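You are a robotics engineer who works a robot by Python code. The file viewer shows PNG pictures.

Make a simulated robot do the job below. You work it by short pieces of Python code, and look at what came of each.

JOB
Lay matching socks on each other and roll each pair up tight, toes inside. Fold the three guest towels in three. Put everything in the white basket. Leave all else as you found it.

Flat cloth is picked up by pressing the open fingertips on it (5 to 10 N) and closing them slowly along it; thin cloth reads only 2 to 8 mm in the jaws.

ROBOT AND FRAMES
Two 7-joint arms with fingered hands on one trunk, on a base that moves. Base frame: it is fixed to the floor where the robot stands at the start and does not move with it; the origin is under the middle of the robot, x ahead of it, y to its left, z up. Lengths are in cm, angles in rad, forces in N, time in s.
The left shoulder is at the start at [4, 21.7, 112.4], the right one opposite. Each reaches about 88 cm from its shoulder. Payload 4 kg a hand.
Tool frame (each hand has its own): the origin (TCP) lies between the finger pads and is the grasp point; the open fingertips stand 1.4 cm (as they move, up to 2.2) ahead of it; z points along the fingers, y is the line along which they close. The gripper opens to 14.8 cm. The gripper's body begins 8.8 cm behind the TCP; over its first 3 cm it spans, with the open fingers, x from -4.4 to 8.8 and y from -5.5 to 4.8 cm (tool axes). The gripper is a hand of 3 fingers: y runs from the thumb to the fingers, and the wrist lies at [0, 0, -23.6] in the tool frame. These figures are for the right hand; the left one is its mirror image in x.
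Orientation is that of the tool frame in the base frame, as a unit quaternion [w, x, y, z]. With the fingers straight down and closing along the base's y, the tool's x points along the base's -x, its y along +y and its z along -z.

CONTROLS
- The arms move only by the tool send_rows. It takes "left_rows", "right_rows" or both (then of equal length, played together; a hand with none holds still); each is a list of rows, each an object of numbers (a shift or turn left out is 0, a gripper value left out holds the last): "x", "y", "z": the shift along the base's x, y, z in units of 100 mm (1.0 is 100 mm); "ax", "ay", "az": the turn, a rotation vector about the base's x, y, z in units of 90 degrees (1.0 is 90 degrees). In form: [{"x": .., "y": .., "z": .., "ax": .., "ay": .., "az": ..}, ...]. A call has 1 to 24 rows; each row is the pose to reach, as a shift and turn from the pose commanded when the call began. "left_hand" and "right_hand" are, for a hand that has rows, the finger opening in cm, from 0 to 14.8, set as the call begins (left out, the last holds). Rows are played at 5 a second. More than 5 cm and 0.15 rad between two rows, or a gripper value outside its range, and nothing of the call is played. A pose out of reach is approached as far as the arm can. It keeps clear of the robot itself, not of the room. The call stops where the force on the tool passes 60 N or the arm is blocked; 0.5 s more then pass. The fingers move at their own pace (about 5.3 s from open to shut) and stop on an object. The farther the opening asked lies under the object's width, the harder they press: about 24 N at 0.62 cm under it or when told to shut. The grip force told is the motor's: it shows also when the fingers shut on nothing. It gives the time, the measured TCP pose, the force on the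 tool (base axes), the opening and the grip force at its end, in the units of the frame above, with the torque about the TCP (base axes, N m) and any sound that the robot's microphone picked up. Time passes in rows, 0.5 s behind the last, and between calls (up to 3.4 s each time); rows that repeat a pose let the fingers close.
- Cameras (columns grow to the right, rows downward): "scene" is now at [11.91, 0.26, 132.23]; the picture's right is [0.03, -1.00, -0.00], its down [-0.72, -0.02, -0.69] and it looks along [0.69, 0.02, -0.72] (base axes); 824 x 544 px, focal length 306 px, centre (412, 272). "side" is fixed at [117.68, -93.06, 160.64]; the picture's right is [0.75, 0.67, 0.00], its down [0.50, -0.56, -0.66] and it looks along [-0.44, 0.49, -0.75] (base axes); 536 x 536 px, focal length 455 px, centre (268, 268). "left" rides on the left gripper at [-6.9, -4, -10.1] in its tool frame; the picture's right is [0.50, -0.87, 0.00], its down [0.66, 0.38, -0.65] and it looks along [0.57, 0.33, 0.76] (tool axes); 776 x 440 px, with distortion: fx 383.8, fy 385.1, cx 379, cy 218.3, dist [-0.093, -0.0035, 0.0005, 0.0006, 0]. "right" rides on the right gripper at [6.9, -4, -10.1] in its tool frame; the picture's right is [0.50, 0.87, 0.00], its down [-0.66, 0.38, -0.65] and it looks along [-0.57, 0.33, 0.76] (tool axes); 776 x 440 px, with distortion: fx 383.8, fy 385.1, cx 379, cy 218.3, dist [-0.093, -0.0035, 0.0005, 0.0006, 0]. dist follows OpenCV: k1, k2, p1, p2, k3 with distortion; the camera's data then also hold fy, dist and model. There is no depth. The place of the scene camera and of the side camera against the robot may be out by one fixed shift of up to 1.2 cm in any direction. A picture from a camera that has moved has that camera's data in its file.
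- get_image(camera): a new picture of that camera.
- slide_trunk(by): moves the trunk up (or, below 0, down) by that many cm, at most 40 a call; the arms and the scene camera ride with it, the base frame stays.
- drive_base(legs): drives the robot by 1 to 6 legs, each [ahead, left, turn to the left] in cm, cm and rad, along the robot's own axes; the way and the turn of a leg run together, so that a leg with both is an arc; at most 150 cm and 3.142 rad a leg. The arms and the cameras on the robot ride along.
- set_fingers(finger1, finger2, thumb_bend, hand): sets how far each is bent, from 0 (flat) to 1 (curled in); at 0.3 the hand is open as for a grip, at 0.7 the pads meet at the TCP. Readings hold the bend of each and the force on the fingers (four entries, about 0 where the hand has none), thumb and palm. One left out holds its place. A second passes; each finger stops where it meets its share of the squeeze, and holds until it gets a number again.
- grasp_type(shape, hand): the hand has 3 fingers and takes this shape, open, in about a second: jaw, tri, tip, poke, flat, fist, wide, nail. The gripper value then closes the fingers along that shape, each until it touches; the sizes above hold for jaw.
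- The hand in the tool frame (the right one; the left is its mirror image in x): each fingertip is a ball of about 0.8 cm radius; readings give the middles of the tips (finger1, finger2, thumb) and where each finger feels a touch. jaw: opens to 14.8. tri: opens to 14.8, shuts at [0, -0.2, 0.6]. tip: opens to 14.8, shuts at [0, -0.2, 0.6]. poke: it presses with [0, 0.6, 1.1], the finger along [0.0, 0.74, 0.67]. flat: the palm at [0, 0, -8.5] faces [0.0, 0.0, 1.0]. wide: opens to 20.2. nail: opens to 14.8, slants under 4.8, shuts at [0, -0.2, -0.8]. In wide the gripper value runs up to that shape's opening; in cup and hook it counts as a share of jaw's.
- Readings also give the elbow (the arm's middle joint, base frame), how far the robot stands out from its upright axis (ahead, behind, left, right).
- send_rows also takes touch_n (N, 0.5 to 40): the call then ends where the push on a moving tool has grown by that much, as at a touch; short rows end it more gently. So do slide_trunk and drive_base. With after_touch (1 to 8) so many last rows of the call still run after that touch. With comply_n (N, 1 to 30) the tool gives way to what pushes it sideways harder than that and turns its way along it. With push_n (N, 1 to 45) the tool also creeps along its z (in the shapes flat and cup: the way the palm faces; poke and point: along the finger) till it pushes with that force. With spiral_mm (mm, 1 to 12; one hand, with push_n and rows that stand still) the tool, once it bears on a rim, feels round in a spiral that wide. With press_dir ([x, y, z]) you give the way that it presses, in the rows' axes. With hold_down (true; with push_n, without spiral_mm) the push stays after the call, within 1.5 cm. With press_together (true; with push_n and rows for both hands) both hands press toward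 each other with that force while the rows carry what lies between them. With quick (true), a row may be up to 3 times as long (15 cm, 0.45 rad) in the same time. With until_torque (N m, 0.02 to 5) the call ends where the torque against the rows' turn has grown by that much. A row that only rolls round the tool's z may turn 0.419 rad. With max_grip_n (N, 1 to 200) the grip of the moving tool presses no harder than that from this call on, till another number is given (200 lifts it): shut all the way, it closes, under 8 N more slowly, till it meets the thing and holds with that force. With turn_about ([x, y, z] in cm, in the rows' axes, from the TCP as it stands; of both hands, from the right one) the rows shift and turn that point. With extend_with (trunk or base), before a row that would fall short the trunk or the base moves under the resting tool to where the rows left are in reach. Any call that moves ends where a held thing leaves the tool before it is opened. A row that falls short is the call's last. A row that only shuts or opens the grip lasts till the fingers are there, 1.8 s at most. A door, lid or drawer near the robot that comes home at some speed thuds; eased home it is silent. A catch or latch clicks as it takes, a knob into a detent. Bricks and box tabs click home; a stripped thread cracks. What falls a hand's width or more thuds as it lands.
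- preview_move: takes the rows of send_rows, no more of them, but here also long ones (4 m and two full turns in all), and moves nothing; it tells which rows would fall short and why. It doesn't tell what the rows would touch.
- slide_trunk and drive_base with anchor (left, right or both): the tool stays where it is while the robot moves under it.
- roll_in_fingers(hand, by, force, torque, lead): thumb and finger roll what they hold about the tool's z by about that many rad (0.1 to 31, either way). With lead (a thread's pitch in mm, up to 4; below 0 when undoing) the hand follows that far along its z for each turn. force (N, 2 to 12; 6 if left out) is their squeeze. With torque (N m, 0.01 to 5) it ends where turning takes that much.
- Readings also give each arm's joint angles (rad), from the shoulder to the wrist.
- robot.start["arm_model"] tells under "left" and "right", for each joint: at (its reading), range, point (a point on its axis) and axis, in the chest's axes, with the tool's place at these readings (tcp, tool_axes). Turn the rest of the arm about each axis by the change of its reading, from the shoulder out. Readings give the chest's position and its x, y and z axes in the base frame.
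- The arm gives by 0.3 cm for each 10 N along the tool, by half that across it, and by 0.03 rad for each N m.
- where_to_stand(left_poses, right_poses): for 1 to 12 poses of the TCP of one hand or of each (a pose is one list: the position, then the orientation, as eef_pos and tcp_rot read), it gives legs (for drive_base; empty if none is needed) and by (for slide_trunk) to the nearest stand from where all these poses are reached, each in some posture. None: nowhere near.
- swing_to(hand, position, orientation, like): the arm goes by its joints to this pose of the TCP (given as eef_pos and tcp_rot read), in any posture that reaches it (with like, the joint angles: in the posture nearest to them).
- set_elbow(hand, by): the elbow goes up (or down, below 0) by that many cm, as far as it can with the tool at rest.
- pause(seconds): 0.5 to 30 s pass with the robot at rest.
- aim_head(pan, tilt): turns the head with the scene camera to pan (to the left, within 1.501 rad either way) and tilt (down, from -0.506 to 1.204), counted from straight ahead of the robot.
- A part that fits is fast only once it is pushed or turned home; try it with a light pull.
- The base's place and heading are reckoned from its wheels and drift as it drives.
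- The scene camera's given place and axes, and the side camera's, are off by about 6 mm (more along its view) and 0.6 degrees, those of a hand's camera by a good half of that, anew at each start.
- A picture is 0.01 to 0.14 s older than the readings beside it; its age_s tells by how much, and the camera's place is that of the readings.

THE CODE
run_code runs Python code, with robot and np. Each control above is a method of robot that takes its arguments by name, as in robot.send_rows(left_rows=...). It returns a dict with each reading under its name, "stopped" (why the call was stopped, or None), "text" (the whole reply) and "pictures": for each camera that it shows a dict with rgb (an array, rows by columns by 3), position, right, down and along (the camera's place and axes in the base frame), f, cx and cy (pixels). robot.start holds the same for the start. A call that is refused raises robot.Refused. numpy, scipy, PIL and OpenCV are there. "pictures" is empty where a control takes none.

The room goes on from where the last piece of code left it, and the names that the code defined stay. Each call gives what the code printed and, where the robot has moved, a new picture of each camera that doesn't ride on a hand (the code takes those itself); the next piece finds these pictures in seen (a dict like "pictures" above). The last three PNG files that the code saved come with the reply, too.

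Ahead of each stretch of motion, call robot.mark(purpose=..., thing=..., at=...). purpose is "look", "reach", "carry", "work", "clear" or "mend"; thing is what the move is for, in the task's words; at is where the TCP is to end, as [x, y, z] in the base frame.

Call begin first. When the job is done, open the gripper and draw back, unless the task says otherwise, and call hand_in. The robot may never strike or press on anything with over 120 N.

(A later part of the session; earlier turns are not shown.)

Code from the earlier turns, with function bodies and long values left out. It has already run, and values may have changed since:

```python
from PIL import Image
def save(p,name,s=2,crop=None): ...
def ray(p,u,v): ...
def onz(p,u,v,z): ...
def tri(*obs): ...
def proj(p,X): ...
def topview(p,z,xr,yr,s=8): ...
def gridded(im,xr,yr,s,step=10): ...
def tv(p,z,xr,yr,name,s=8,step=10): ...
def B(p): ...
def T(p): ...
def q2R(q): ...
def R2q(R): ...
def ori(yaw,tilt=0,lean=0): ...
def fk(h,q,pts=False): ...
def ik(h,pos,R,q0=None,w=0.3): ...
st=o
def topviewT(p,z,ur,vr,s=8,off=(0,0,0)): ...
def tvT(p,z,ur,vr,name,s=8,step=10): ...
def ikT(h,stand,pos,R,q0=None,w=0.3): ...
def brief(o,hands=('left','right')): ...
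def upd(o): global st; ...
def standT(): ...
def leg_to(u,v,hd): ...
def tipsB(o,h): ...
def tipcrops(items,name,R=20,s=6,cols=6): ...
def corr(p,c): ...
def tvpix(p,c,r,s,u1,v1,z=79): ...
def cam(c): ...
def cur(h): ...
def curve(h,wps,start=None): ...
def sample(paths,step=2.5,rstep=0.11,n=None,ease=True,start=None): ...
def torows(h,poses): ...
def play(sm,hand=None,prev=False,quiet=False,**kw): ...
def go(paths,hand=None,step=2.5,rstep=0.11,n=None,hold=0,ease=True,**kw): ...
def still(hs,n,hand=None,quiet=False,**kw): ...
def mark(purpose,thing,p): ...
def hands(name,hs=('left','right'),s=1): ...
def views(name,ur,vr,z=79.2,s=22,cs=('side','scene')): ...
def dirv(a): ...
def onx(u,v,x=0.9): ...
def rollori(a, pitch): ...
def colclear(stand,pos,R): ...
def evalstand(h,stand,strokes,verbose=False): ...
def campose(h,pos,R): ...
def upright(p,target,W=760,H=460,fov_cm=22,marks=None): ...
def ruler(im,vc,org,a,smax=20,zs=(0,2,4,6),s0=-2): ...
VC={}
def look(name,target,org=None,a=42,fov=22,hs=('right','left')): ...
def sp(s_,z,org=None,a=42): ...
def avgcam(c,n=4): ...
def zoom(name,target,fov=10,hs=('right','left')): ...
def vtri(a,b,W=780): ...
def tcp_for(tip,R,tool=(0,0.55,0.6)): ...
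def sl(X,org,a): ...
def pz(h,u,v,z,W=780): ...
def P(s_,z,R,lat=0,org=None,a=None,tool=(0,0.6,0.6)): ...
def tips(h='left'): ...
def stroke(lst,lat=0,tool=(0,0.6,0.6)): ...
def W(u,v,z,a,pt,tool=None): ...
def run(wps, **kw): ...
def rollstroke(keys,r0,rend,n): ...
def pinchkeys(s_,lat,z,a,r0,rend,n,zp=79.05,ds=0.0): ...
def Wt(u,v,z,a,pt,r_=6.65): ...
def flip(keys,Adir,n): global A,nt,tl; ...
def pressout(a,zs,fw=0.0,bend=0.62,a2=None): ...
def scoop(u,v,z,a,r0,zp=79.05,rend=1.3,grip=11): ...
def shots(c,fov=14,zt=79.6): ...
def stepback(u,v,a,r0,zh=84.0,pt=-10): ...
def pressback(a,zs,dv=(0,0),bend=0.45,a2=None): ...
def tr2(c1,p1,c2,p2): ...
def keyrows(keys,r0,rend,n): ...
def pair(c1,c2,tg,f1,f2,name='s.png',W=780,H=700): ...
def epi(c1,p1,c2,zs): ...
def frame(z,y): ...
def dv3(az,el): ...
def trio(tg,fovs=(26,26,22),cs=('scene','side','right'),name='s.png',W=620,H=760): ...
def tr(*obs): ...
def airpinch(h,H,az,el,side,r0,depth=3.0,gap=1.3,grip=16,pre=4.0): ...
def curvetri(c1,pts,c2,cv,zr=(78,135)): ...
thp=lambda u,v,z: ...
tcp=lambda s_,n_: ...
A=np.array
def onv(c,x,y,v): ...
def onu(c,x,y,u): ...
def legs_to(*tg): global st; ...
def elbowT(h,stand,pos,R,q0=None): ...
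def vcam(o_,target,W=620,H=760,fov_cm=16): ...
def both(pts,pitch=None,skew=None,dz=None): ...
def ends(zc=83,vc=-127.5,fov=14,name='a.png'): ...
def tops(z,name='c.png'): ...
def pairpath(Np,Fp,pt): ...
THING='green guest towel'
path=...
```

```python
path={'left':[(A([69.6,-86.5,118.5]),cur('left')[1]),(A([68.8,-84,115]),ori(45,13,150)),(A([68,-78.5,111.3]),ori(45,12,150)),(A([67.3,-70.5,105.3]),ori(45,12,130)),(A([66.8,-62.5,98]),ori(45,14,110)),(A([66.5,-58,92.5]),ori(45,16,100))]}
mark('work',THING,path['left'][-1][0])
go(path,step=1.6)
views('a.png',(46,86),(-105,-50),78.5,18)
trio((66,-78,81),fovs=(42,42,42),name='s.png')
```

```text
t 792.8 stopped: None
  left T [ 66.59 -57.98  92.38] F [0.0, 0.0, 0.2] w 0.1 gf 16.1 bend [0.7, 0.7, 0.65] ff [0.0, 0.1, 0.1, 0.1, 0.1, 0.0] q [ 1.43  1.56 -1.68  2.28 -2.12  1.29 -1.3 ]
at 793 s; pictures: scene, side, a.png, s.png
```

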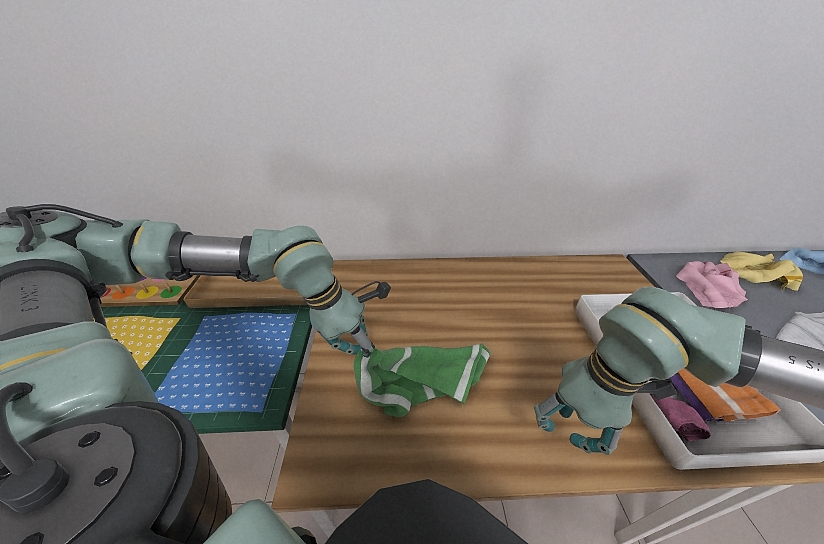

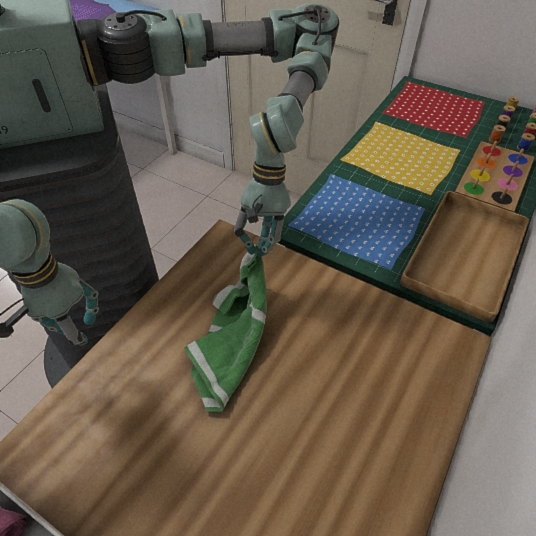

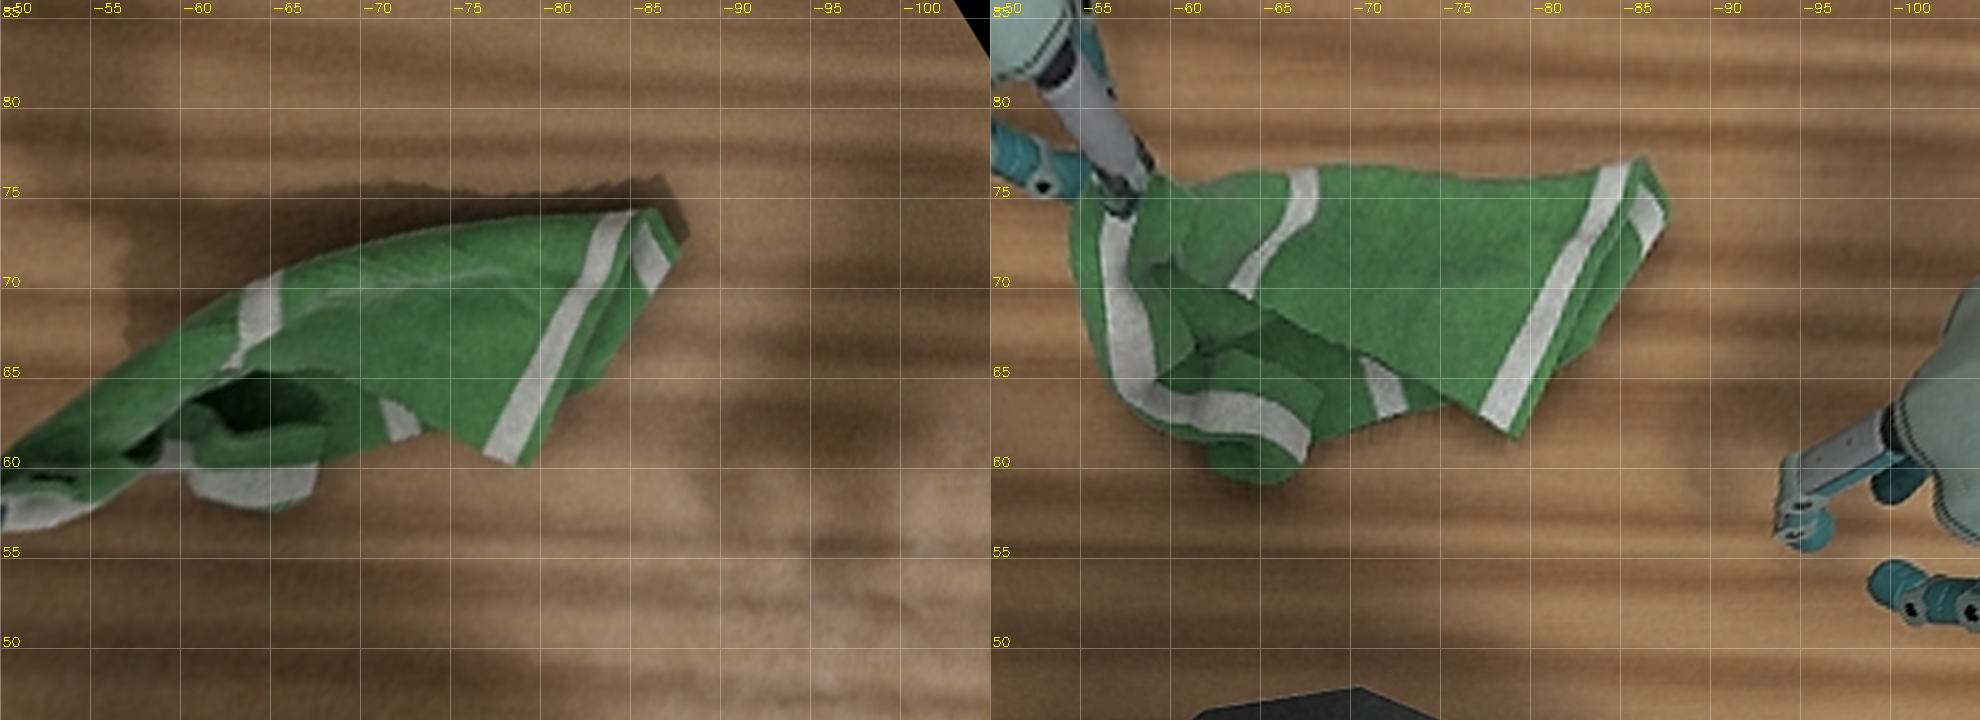

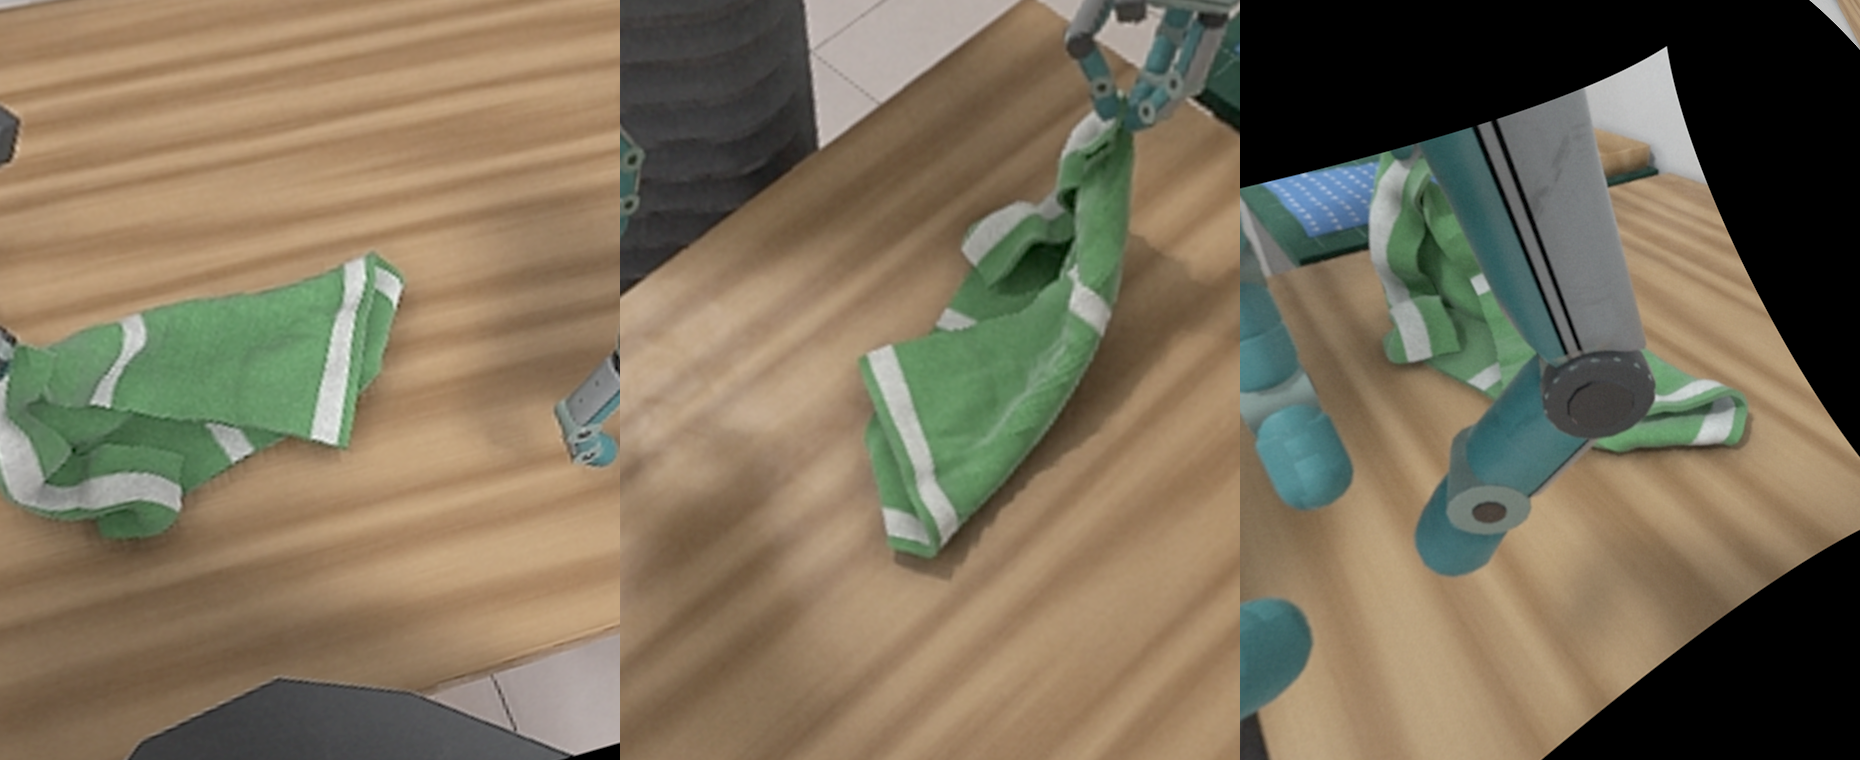

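```python
print(st['right_fingertips'],st['right_bend'],st['left_fingertips'])
print(tr(('scene',346,447),('side',861-620,357)))
print(tr(('scene',312,440),('side',892-620,346)))
for j in robot.start['arm_model']['right']['joints'] if 'joints' in robot.start['arm_model']['right'] else []: print(j['range'])
S=standT()
for yaw in (15,45,195,225,150,110):
    for p,tl,ln in (((62.5,-78.5,80),18,210),((58.5,-79.5,80),4,230),((73,-98,107),25,200),((53,-98,81),0,200)):
        print(yaw,p,elbowT('right',S,A(p),ori(yaw,tl,ln))[:2],elbowT('right',S,A(p),ori(yaw,tl,ln))[3])
trio((64,-78,79),fovs=(18,18,18),name='s.png')
im,VC['left']=upright(avgcam('left'),(66.5,-60,88),W=900,H=800,fov_cm=22)
Image.fromarray(im).save('a.png')
Image.fromarray(tvT(avgcam('scene',10),78.6,(54,74),(-88,-66),None,40,2)).save('b.png')
```

```text
[[2.01, 1.28, 0.62], [-1.97, 1.11, 0.65], [0.06, -2.31, 0.55]] [0.62, 0.62, 0.62] [[-0.49, 0.02, 0.77], [0.38, 0.13, 0.84], [-0.02, -1.76, 0.61]]
(array([ 60.87, -79.25,  79.73]), array([0.29, 0.29]))
(array([ 61.87, -77.2 ,  80.  ]), array([0.3, 0.3]))
15 (62.5, -78.5, 80) (array([ 0.91, -0.14, -1.27,  1.3 , -2.81,  1.69,  2.95]), 0.89) [ 33.  -97.1 100.4]
15 (58.5, -79.5, 80) (array([ 1.  , -0.17, -1.38,  1.29, -2.81,  1.94,  2.95]), 0.04) [ 34.7 -97.  102.7]
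15 (73, -98, 107) (array([ 1.72, -0.02, -1.63,  0.89, -1.76,  1.4 ,  2.7 ]), 0.0) [  36.  -104.9  126.7]
15 (53, -98, 81) (array([ 1.24,  0.23, -1.61,  1.47, -2.4 ,  1.71,  2.95]), 0.0) [  28.7 -110.9  109.5]
45 (62.5, -78.5, 80) (array([ 1.27, -0.13, -1.82,  1.35, -2.27,  1.19,  2.95]), 0.0) [  36.8 -100.6  110.4]
45 (58.5, -79.5, 80) (array([ 1.31, -0.18, -1.84,  1.3 , -2.18,  1.45,  2.8 ]), 0.0) [ 37.9 -99.1 111.6]
45 (73, -98, 107) (array([ 1.72, -0.02, -1.63,  0.89, -1.76,  1.4 ,  2.18]), 0.0) [  36.  -104.9  126.7]
45 (53, -98, 81) (array([ 1.38,  0.21, -1.85,  1.47, -2.15,  1.47,  2.57]), 0.0) [  30.2 -111.2  114. ]
195 (62.5, -78.5, 80) (array([ 1.29, -0.13, -1.85,  1.35, -2.24,  1.16,  0.35]), 0.0) [  37.  -100.6  110.9]
195 (58.5, -79.5, 80) (array([ 1.31, -0.18, -1.85,  1.29, -2.17,  1.45,  0.19]), 0.0) [ 38.  -99.  111.8]
195 (73, -98, 107) (array([ 1.72, -0.02, -1.64,  0.89, -1.75,  1.4 , -0.44]), 0.0) [  36.  -104.9  126.7]
195 (53, -98, 81) (array([ 1.39,  0.21, -1.86,  1.47, -2.15,  1.47, -0.05]), 0.0) [  30.3 -111.2  114.1]
225 (62.5, -78.5, 80) (array([ 1.29, -0.13, -1.85,  1.35, -2.24,  1.16, -0.17]), 0.0) [  37.  -100.6  110.9]
225 (58.5, -79.5, 80) (array([ 1.31, -0.19, -1.85,  1.29, -2.17,  1.44, -0.33]), 0.0) [ 38.  -99.  111.8]
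225 (73, -98, 107) (array([ 1.72, -0.02, -1.64,  0.89, -1.75,  1.39, -0.96]), 0.0) [  36.  -104.9  126.7]
225 (53, -98, 81) (array([ 1.39,  0.21, -1.86,  1.47, -2.14,  1.46, -0.57]), 0.0) [  30.3 -111.2  114.2]
150 (62.5, -78.5, 80) (array([ 1.29, -0.13, -1.85,  1.35, -2.24,  1.17,  1.14]), 0.0) [  37.  -100.6  110.8]
150 (58.5, -79.5, 80) (array([ 1.31, -0.18, -1.84,  1.29, -2.18,  1.45,  0.97]), 0.0) [ 38.  -99.1 111.7]
150 (73, -98, 107) (array([ 1.72, -0.02, -1.64,  0.89, -1.75,  1.4 ,  0.35]), 0.0) [  36.  -104.9  126.7]
150 (53, -98, 81) (array([ 1.39,  0.21, -1.85,  1.47, -2.15,  1.47,  0.74]), 0.0) [  30.3 -111.2  114.1]
110 (62.5, -78.5, 80) (array([ 1.29, -0.13, -1.84,  1.35, -2.25,  1.17,  1.83]), 0.0) [  37.  -100.6  110.8]
110 (58.5, -79.5, 80) (array([ 1.31, -0.18, -1.84,  1.29, -2.18,  1.45,  1.67]), 0.0) [ 38.  -99.1 111.7]
110 (73, -98, 107) (array([ 1.72, -0.02, -1.64,  0.89, -1.75,  1.4 ,  1.05]), 0.0) [  36.  -104.9  126.7]
110 (53, -98, 81) (array([ 1.38,  0.21, -1.85,  1.47, -2.15,  1.47,  1.44]), 0.0) [  30.3 -111.2  114. ]
at 793 s; pictures: s.png, a.png, b.png
```

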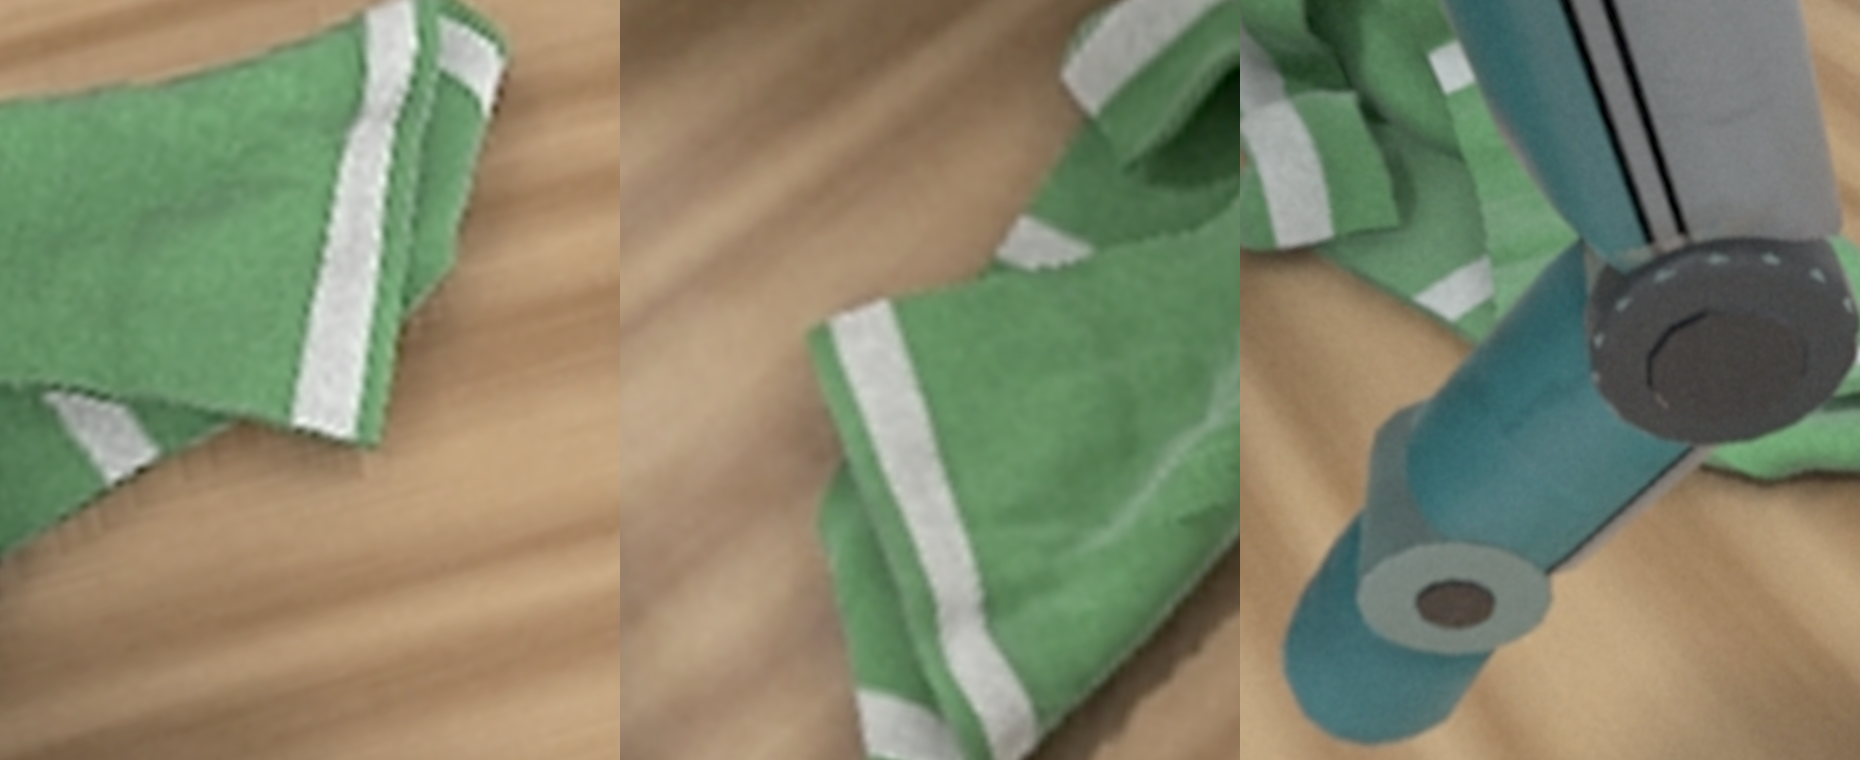

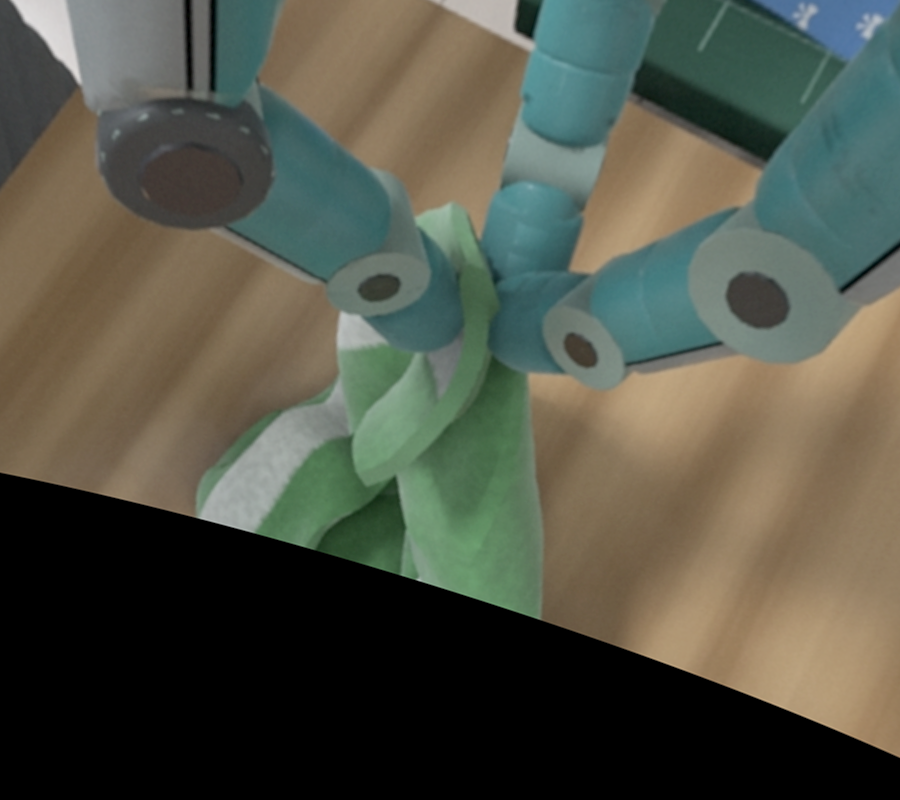

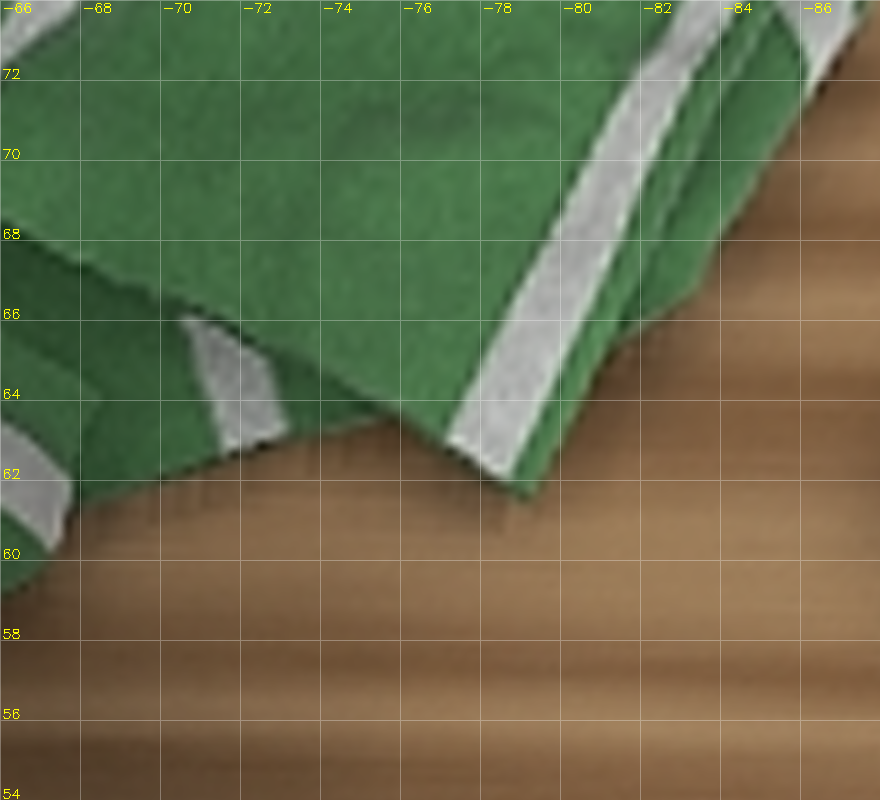

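```python
PD=(0,0.55,0.6)
R1=ori(200,15,205)
tip=A([63.0,-78.8,82.6])
p1=tcp_for(tip,R1,PD)
path={'right':[(A([56.5,-85.5,89.5]),ori(180,10,205)),(p1,R1)]}
go(path,prev=True)
mark('reach',THING,p1)
go(path,step=2.0)
o=upd(robot.set_fingers(finger1=0.68,finger2=0.68,thumb_bend=0.49,hand='right'))
print(o['right_fingertips'],[T(x).round(2) for x in tipsB(o,'right')])
trio((63,-79,79.5),fovs=(18,18,16),name='s.png')
Image.fromarray(np.hstack([tvT(avgcam(c,6),79.0,(54,74),(-88,-68),None,40,2) for c in ('scene','right')])).save('b.png')
```

```text
12 rows; every row is in reach
right fingertips at the last pose, as now bent (base frame): [[76.8, -68.1, 82.4], [74.8, -64.6, 82.5], [78.7, -64.6, 83.3]]
t 795.9 stopped: None
  right T [ 63.37 -78.69  83.3 ] F [-1.4, 0.2, -0.4] w 2.92 gf 0.1 bend [0.62, 0.62, 0.62] ff [0.1, 0.1, 0.1, 0.0, 0.0, 0.0] q [ 1.39 -0.18 -1.87  1.33 -2.15  1.22  0.24]
[[1.04, 0.66, 0.58], [-1.05, 0.56, 0.64], [0.0, -4.57, 0.66]] [array([ 63.24, -79.81,  82.54]), array([ 62.63, -77.81,  82.56]), array([ 67.66, -77.11,  83.84])]
at 797 s; pictures: scene, side, s.png, b.png
```

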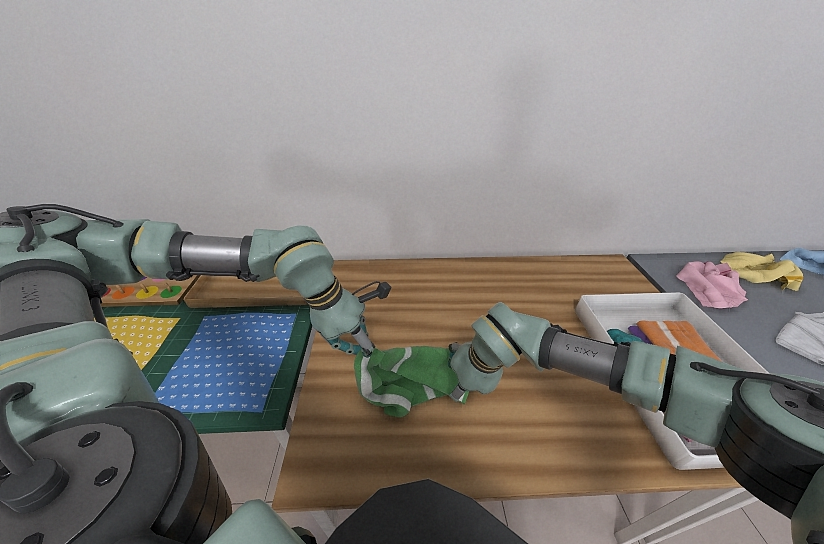

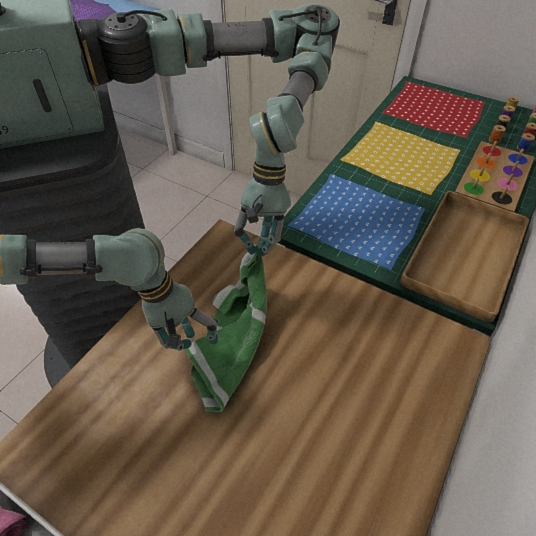

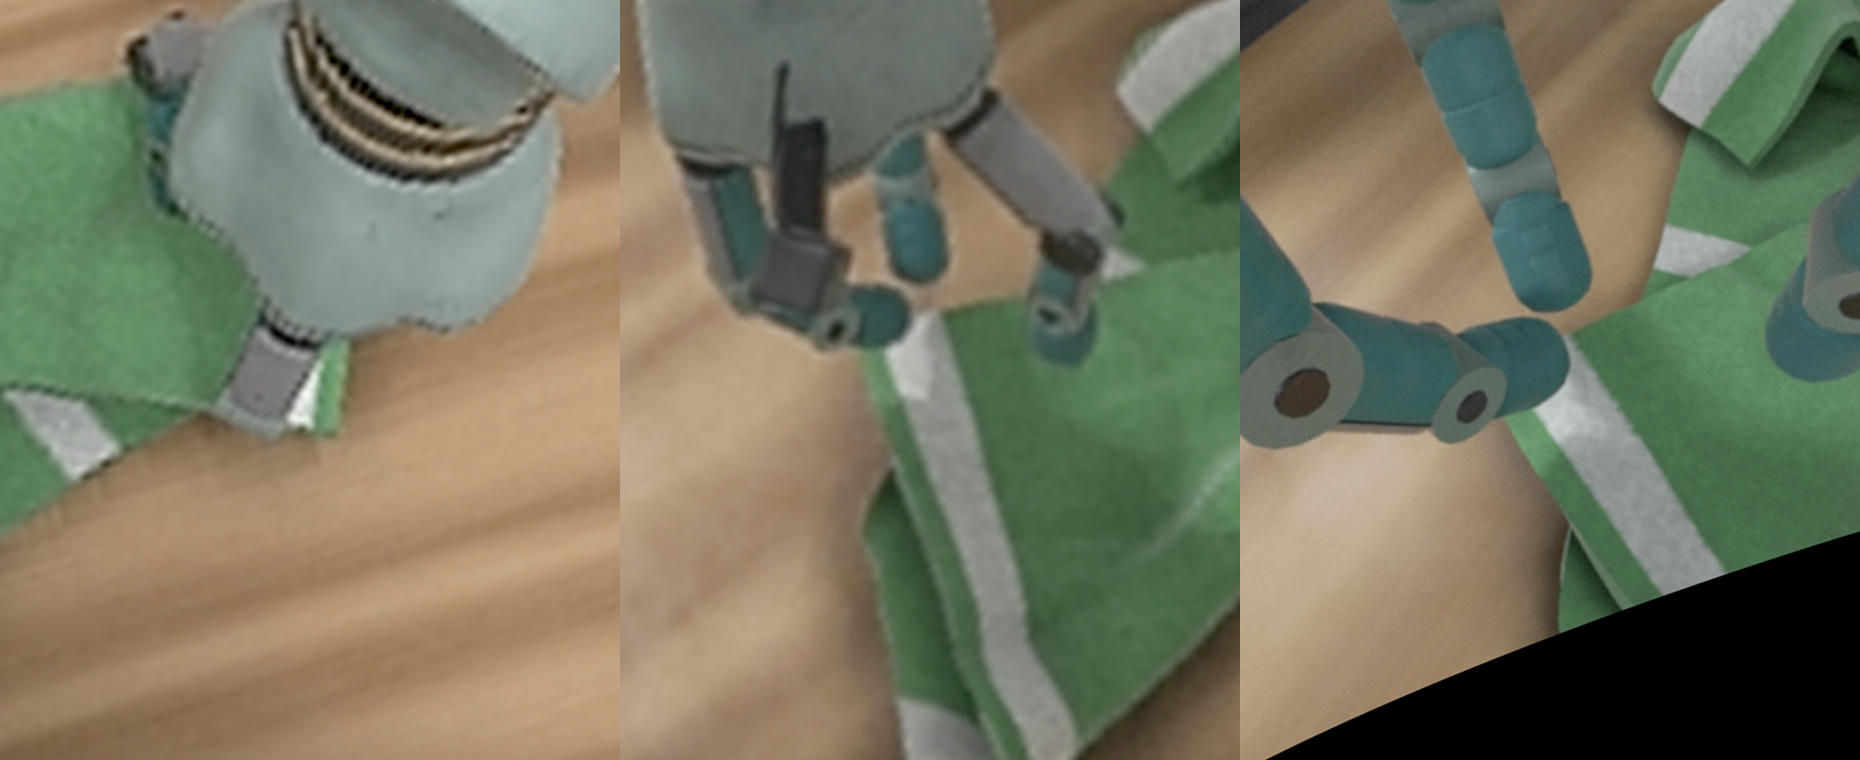

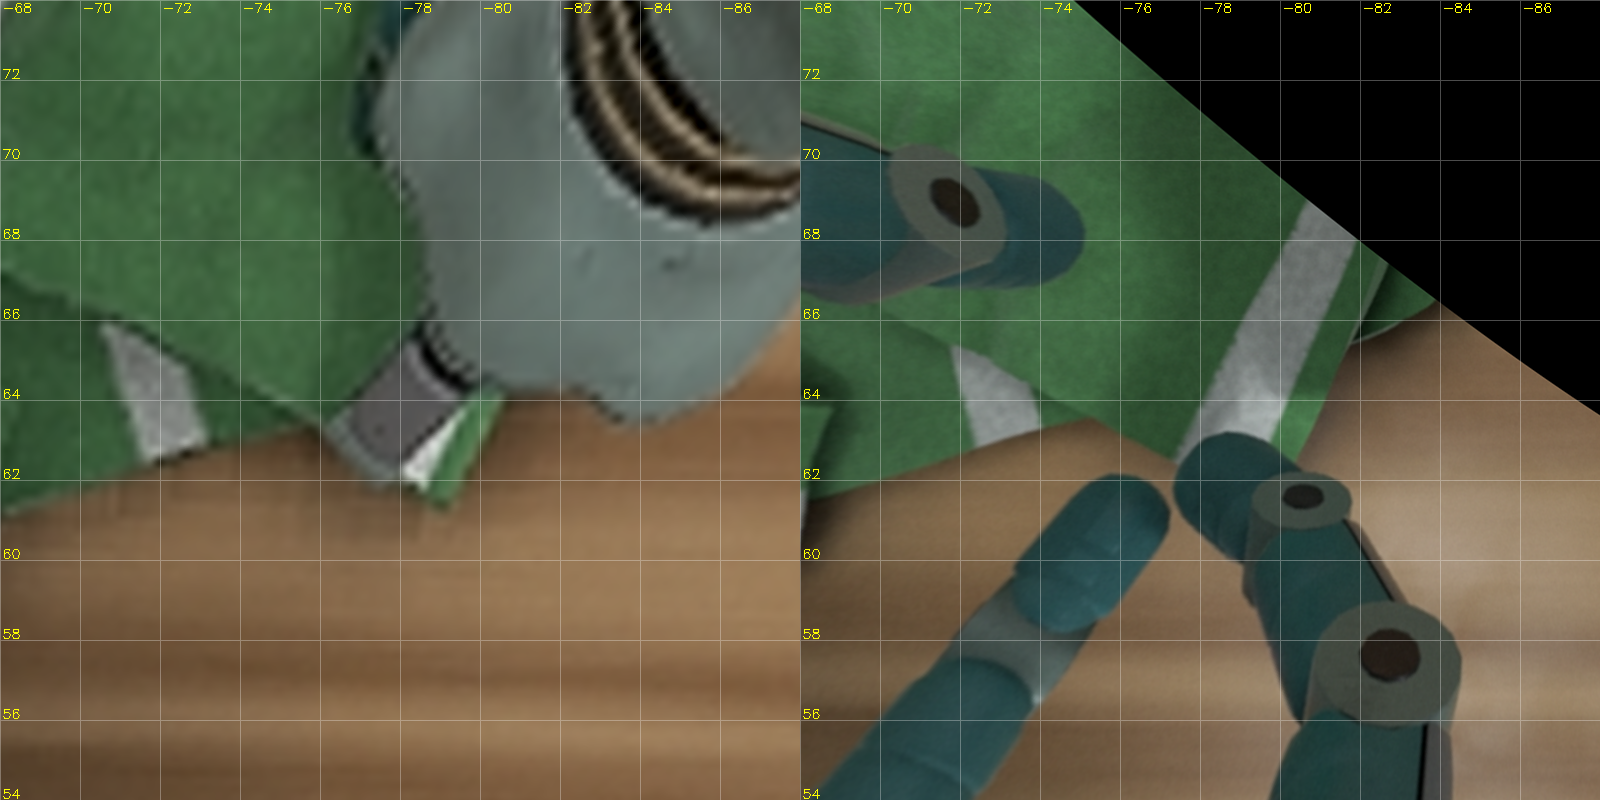

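```python
p2=tcp_for(A([63.2,-78.95,78.85]),R1,PD)
mark('reach',THING,p2)
o=go({'right':[(p2,R1)]},step=0.7,touch_n=3)
print([T(x).round(2) for x in tipsB(o,'right')])
p=cur('right')[0];d=A([np.cos(np.radians(200)),np.sin(np.radians(200)),0])
mark('work',THING,p+4.8*d)
o=go({'right':[(p+4.8*d,R1)]},step=0.6,push_n=3.5,press_dir=[0,0,-1])
print([T(x).round(2) for x in tipsB(o,'right')])
trio((61,-79,79.5),fovs=(22,22,18),name='s.png')
Image.fromarray(np.hstack([tvT(avgcam(c,6),78.7,(52,74),(-88,-66),None,40,2) for c in ('scene','right')])).save('b.png')
```

```text
t 799.5 stopped: stopped in row 7 (right hand): the force on the tool changed by as much as was asked; the commanded pose now lies on the row's line, as far along as the tool got
  right T [ 63.56 -78.8   79.96] F [-1.2, 0.2, 0.7] w 3.74 gf 0.1 bend [0.69, 0.69, 0.49] ff [0.1, 0.0, 0.0, 0.1, 0.0, 0.1] q [ 1.33 -0.19 -1.89  1.25 -2.16  1.17  0.22]
[array([ 63.5 , -79.79,  79.31]), array([ 62.86, -78.13,  79.33]), array([ 67.87, -77.23,  80.48])]
t 801.9 stopped: None
  right T [ 59.1  -80.36  79.73] F [0.9, 0.3, 2.5] w 3.6 gf 0.0 bend [0.7, 0.69, 0.49] ff [0.0, 0.0, 0.1, 0.1, 0.1, 0.1] q [ 1.34 -0.08 -1.93  1.5  -2.28  1.18  0.38]
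[array([ 59.14, -81.23,  79.12]), array([ 58.51, -79.55,  79.16]), array([ 63.4 , -78.77,  80.3 ])]
at 802 s; pictures: scene, side, s.png, b.png
```

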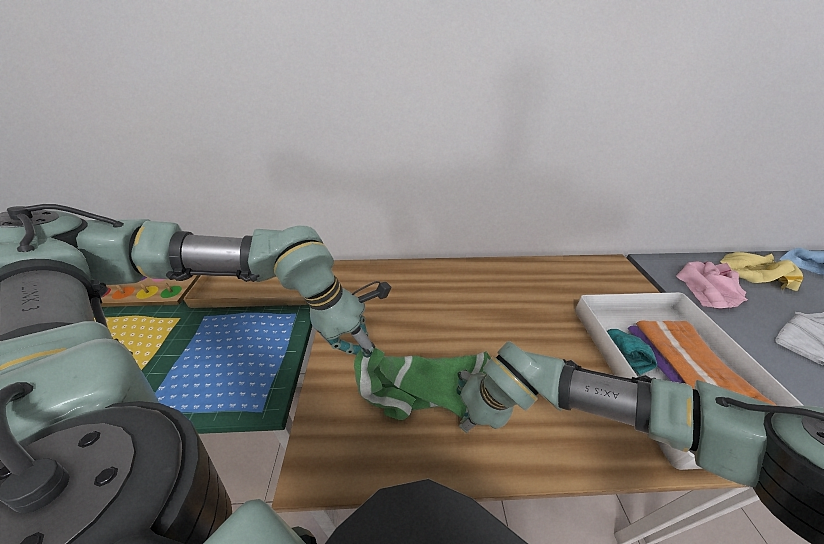

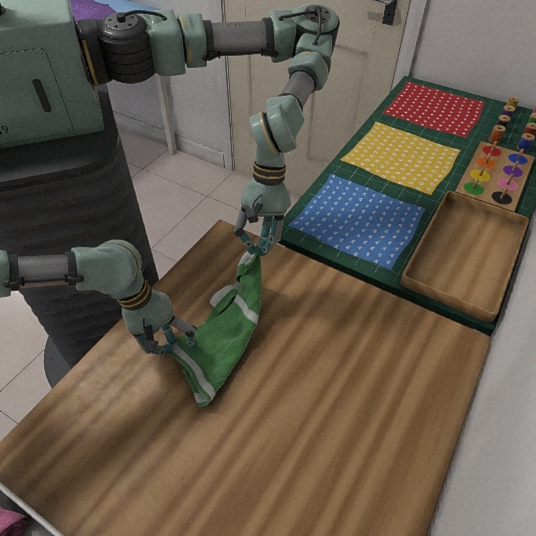

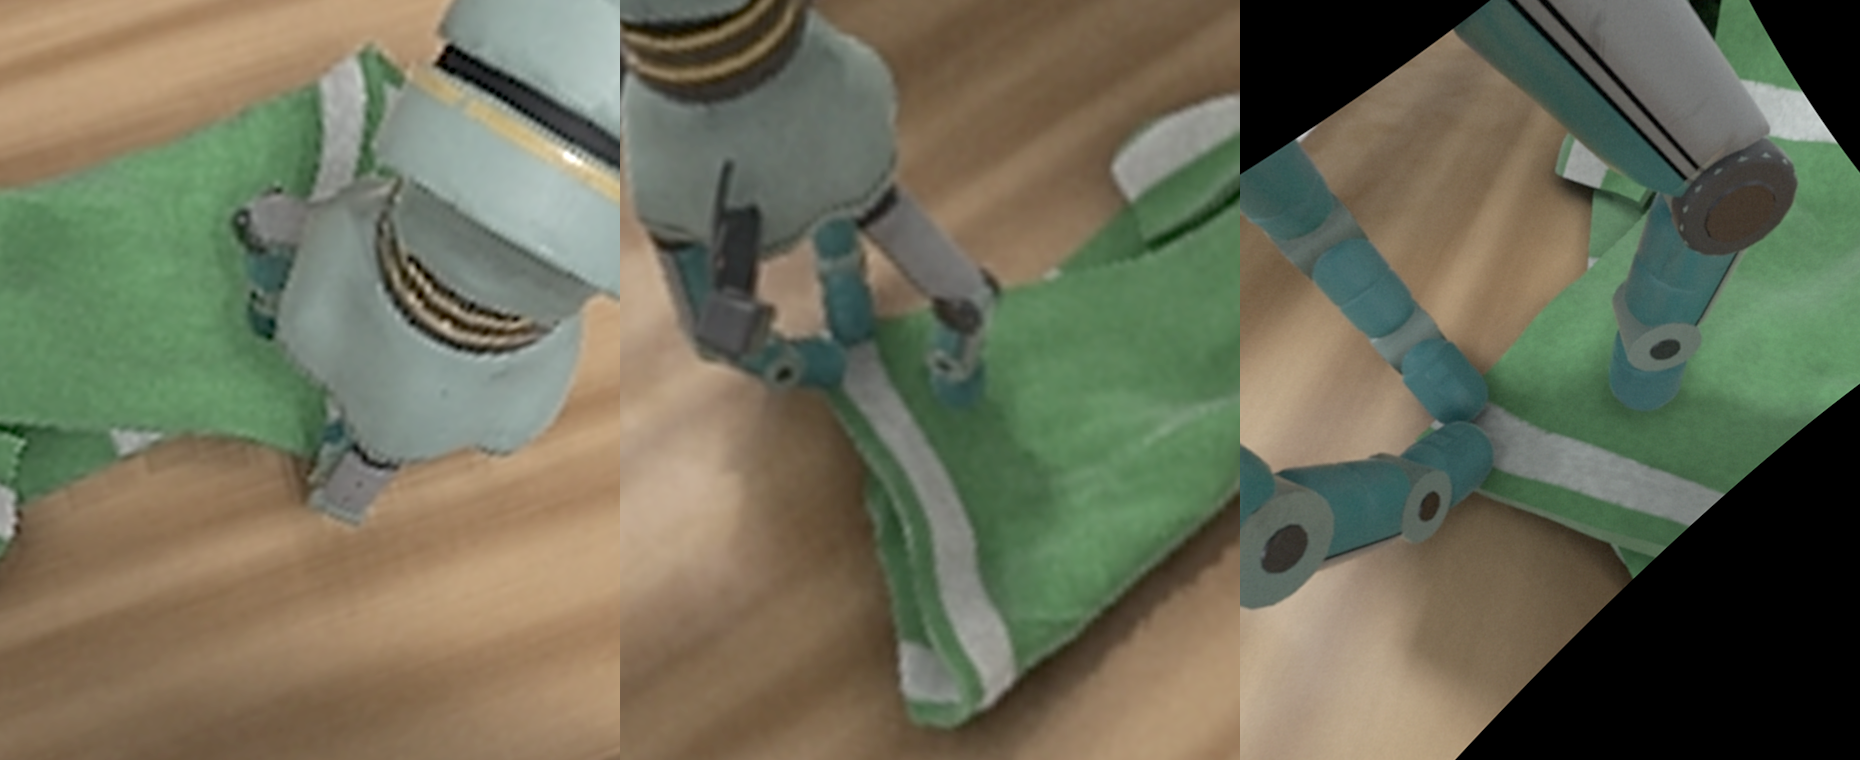

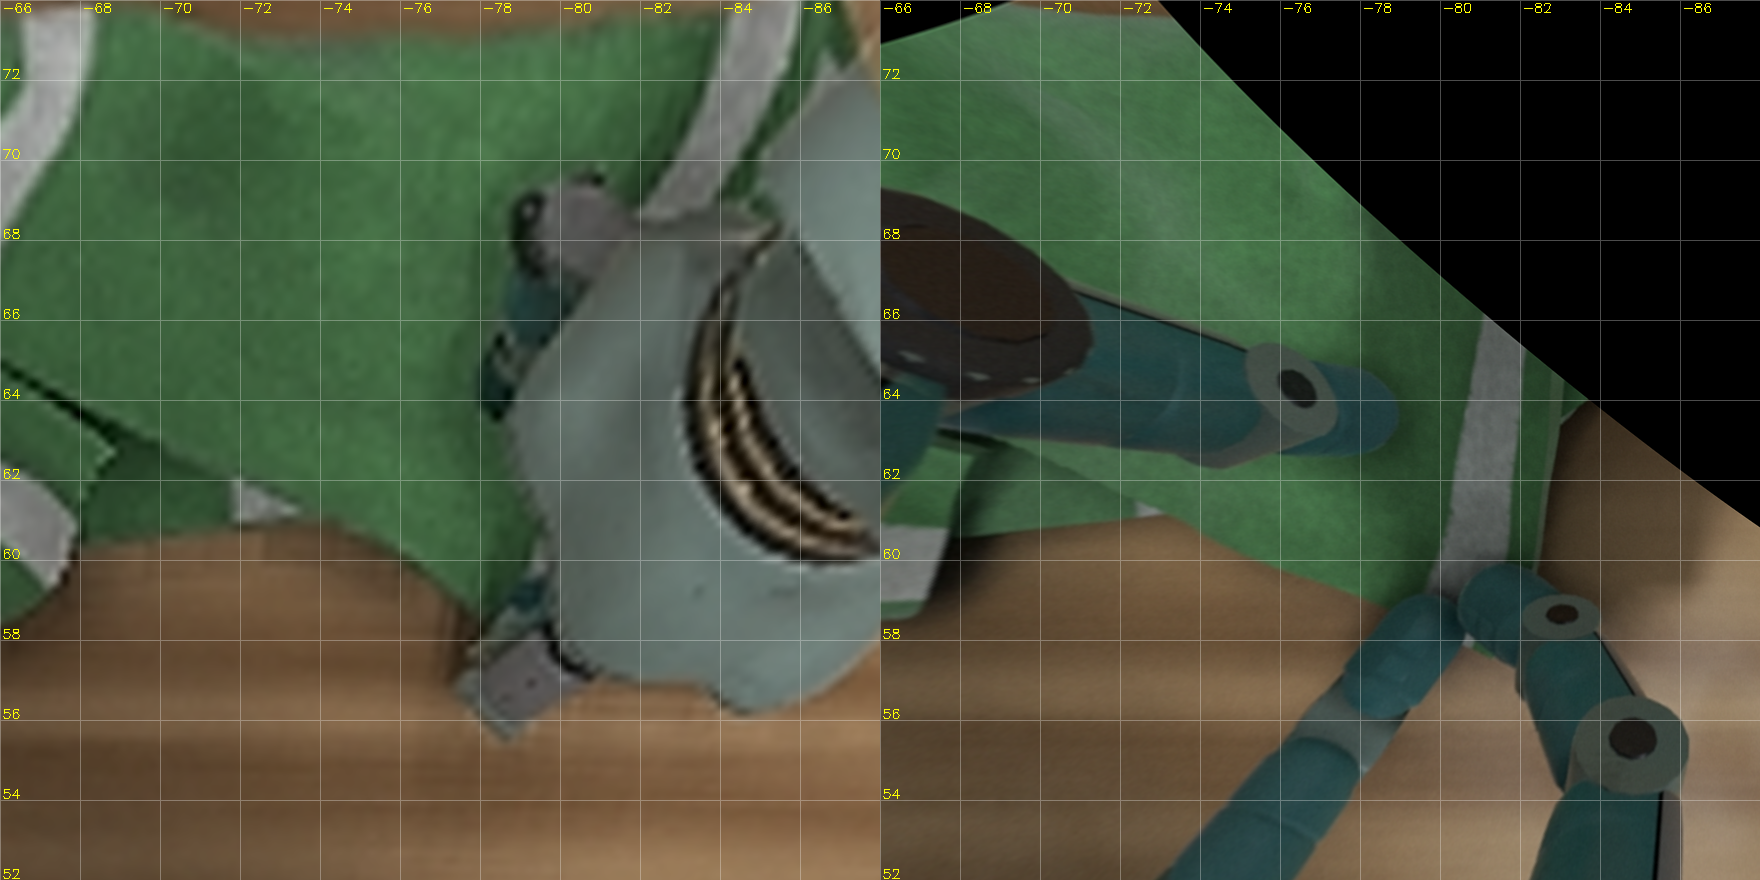

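```python
p,R=cur('right');tipc=p+R.apply(PD);d=A([np.cos(np.radians(197)),np.sin(np.radians(197)),0])
R2=ori(200,1,205)
path={'right':[(tcp_for(tipc+3.6*d,R1,PD),R1),(tcp_for(tipc+4.3*d,R2,PD),R2)]}
mark('work',THING,path['right'][-1][0])
o=go(path,step=0.6,rstep=0.06,push_n=3.5,press_dir=[0,0,-1])
print([T(x).round(2) for x in tipsB(o,'right')])
trio((57.5,-80,79.5),fovs=(22,22,18),name='s.png')
Image.fromarray(np.hstack([tvT(avgcam(c,6),78.6,(48,70),(-90,-68),None,40,2) for c in ('scene','right')])).save('b.png')
```

```text
t 804.8 stopped: None
  right T [ 55.15 -81.62  79.7 ] F [0.9, 0.3, 5.7] w 3.71 gf 0.1 bend [0.7, 0.7, 0.49] ff [0.0, 0.1, 0.1, 0.0, 0.1, 0.0] q [ 1.4  -0.13 -1.98  1.46 -2.11  1.35  0.25]
[array([ 55.05, -82.55,  79.19]), array([ 54.44, -80.85,  79.2 ]), array([ 59.61, -80.04,  79.25])]
at 805 s; pictures: scene, side, s.png, b.png
```

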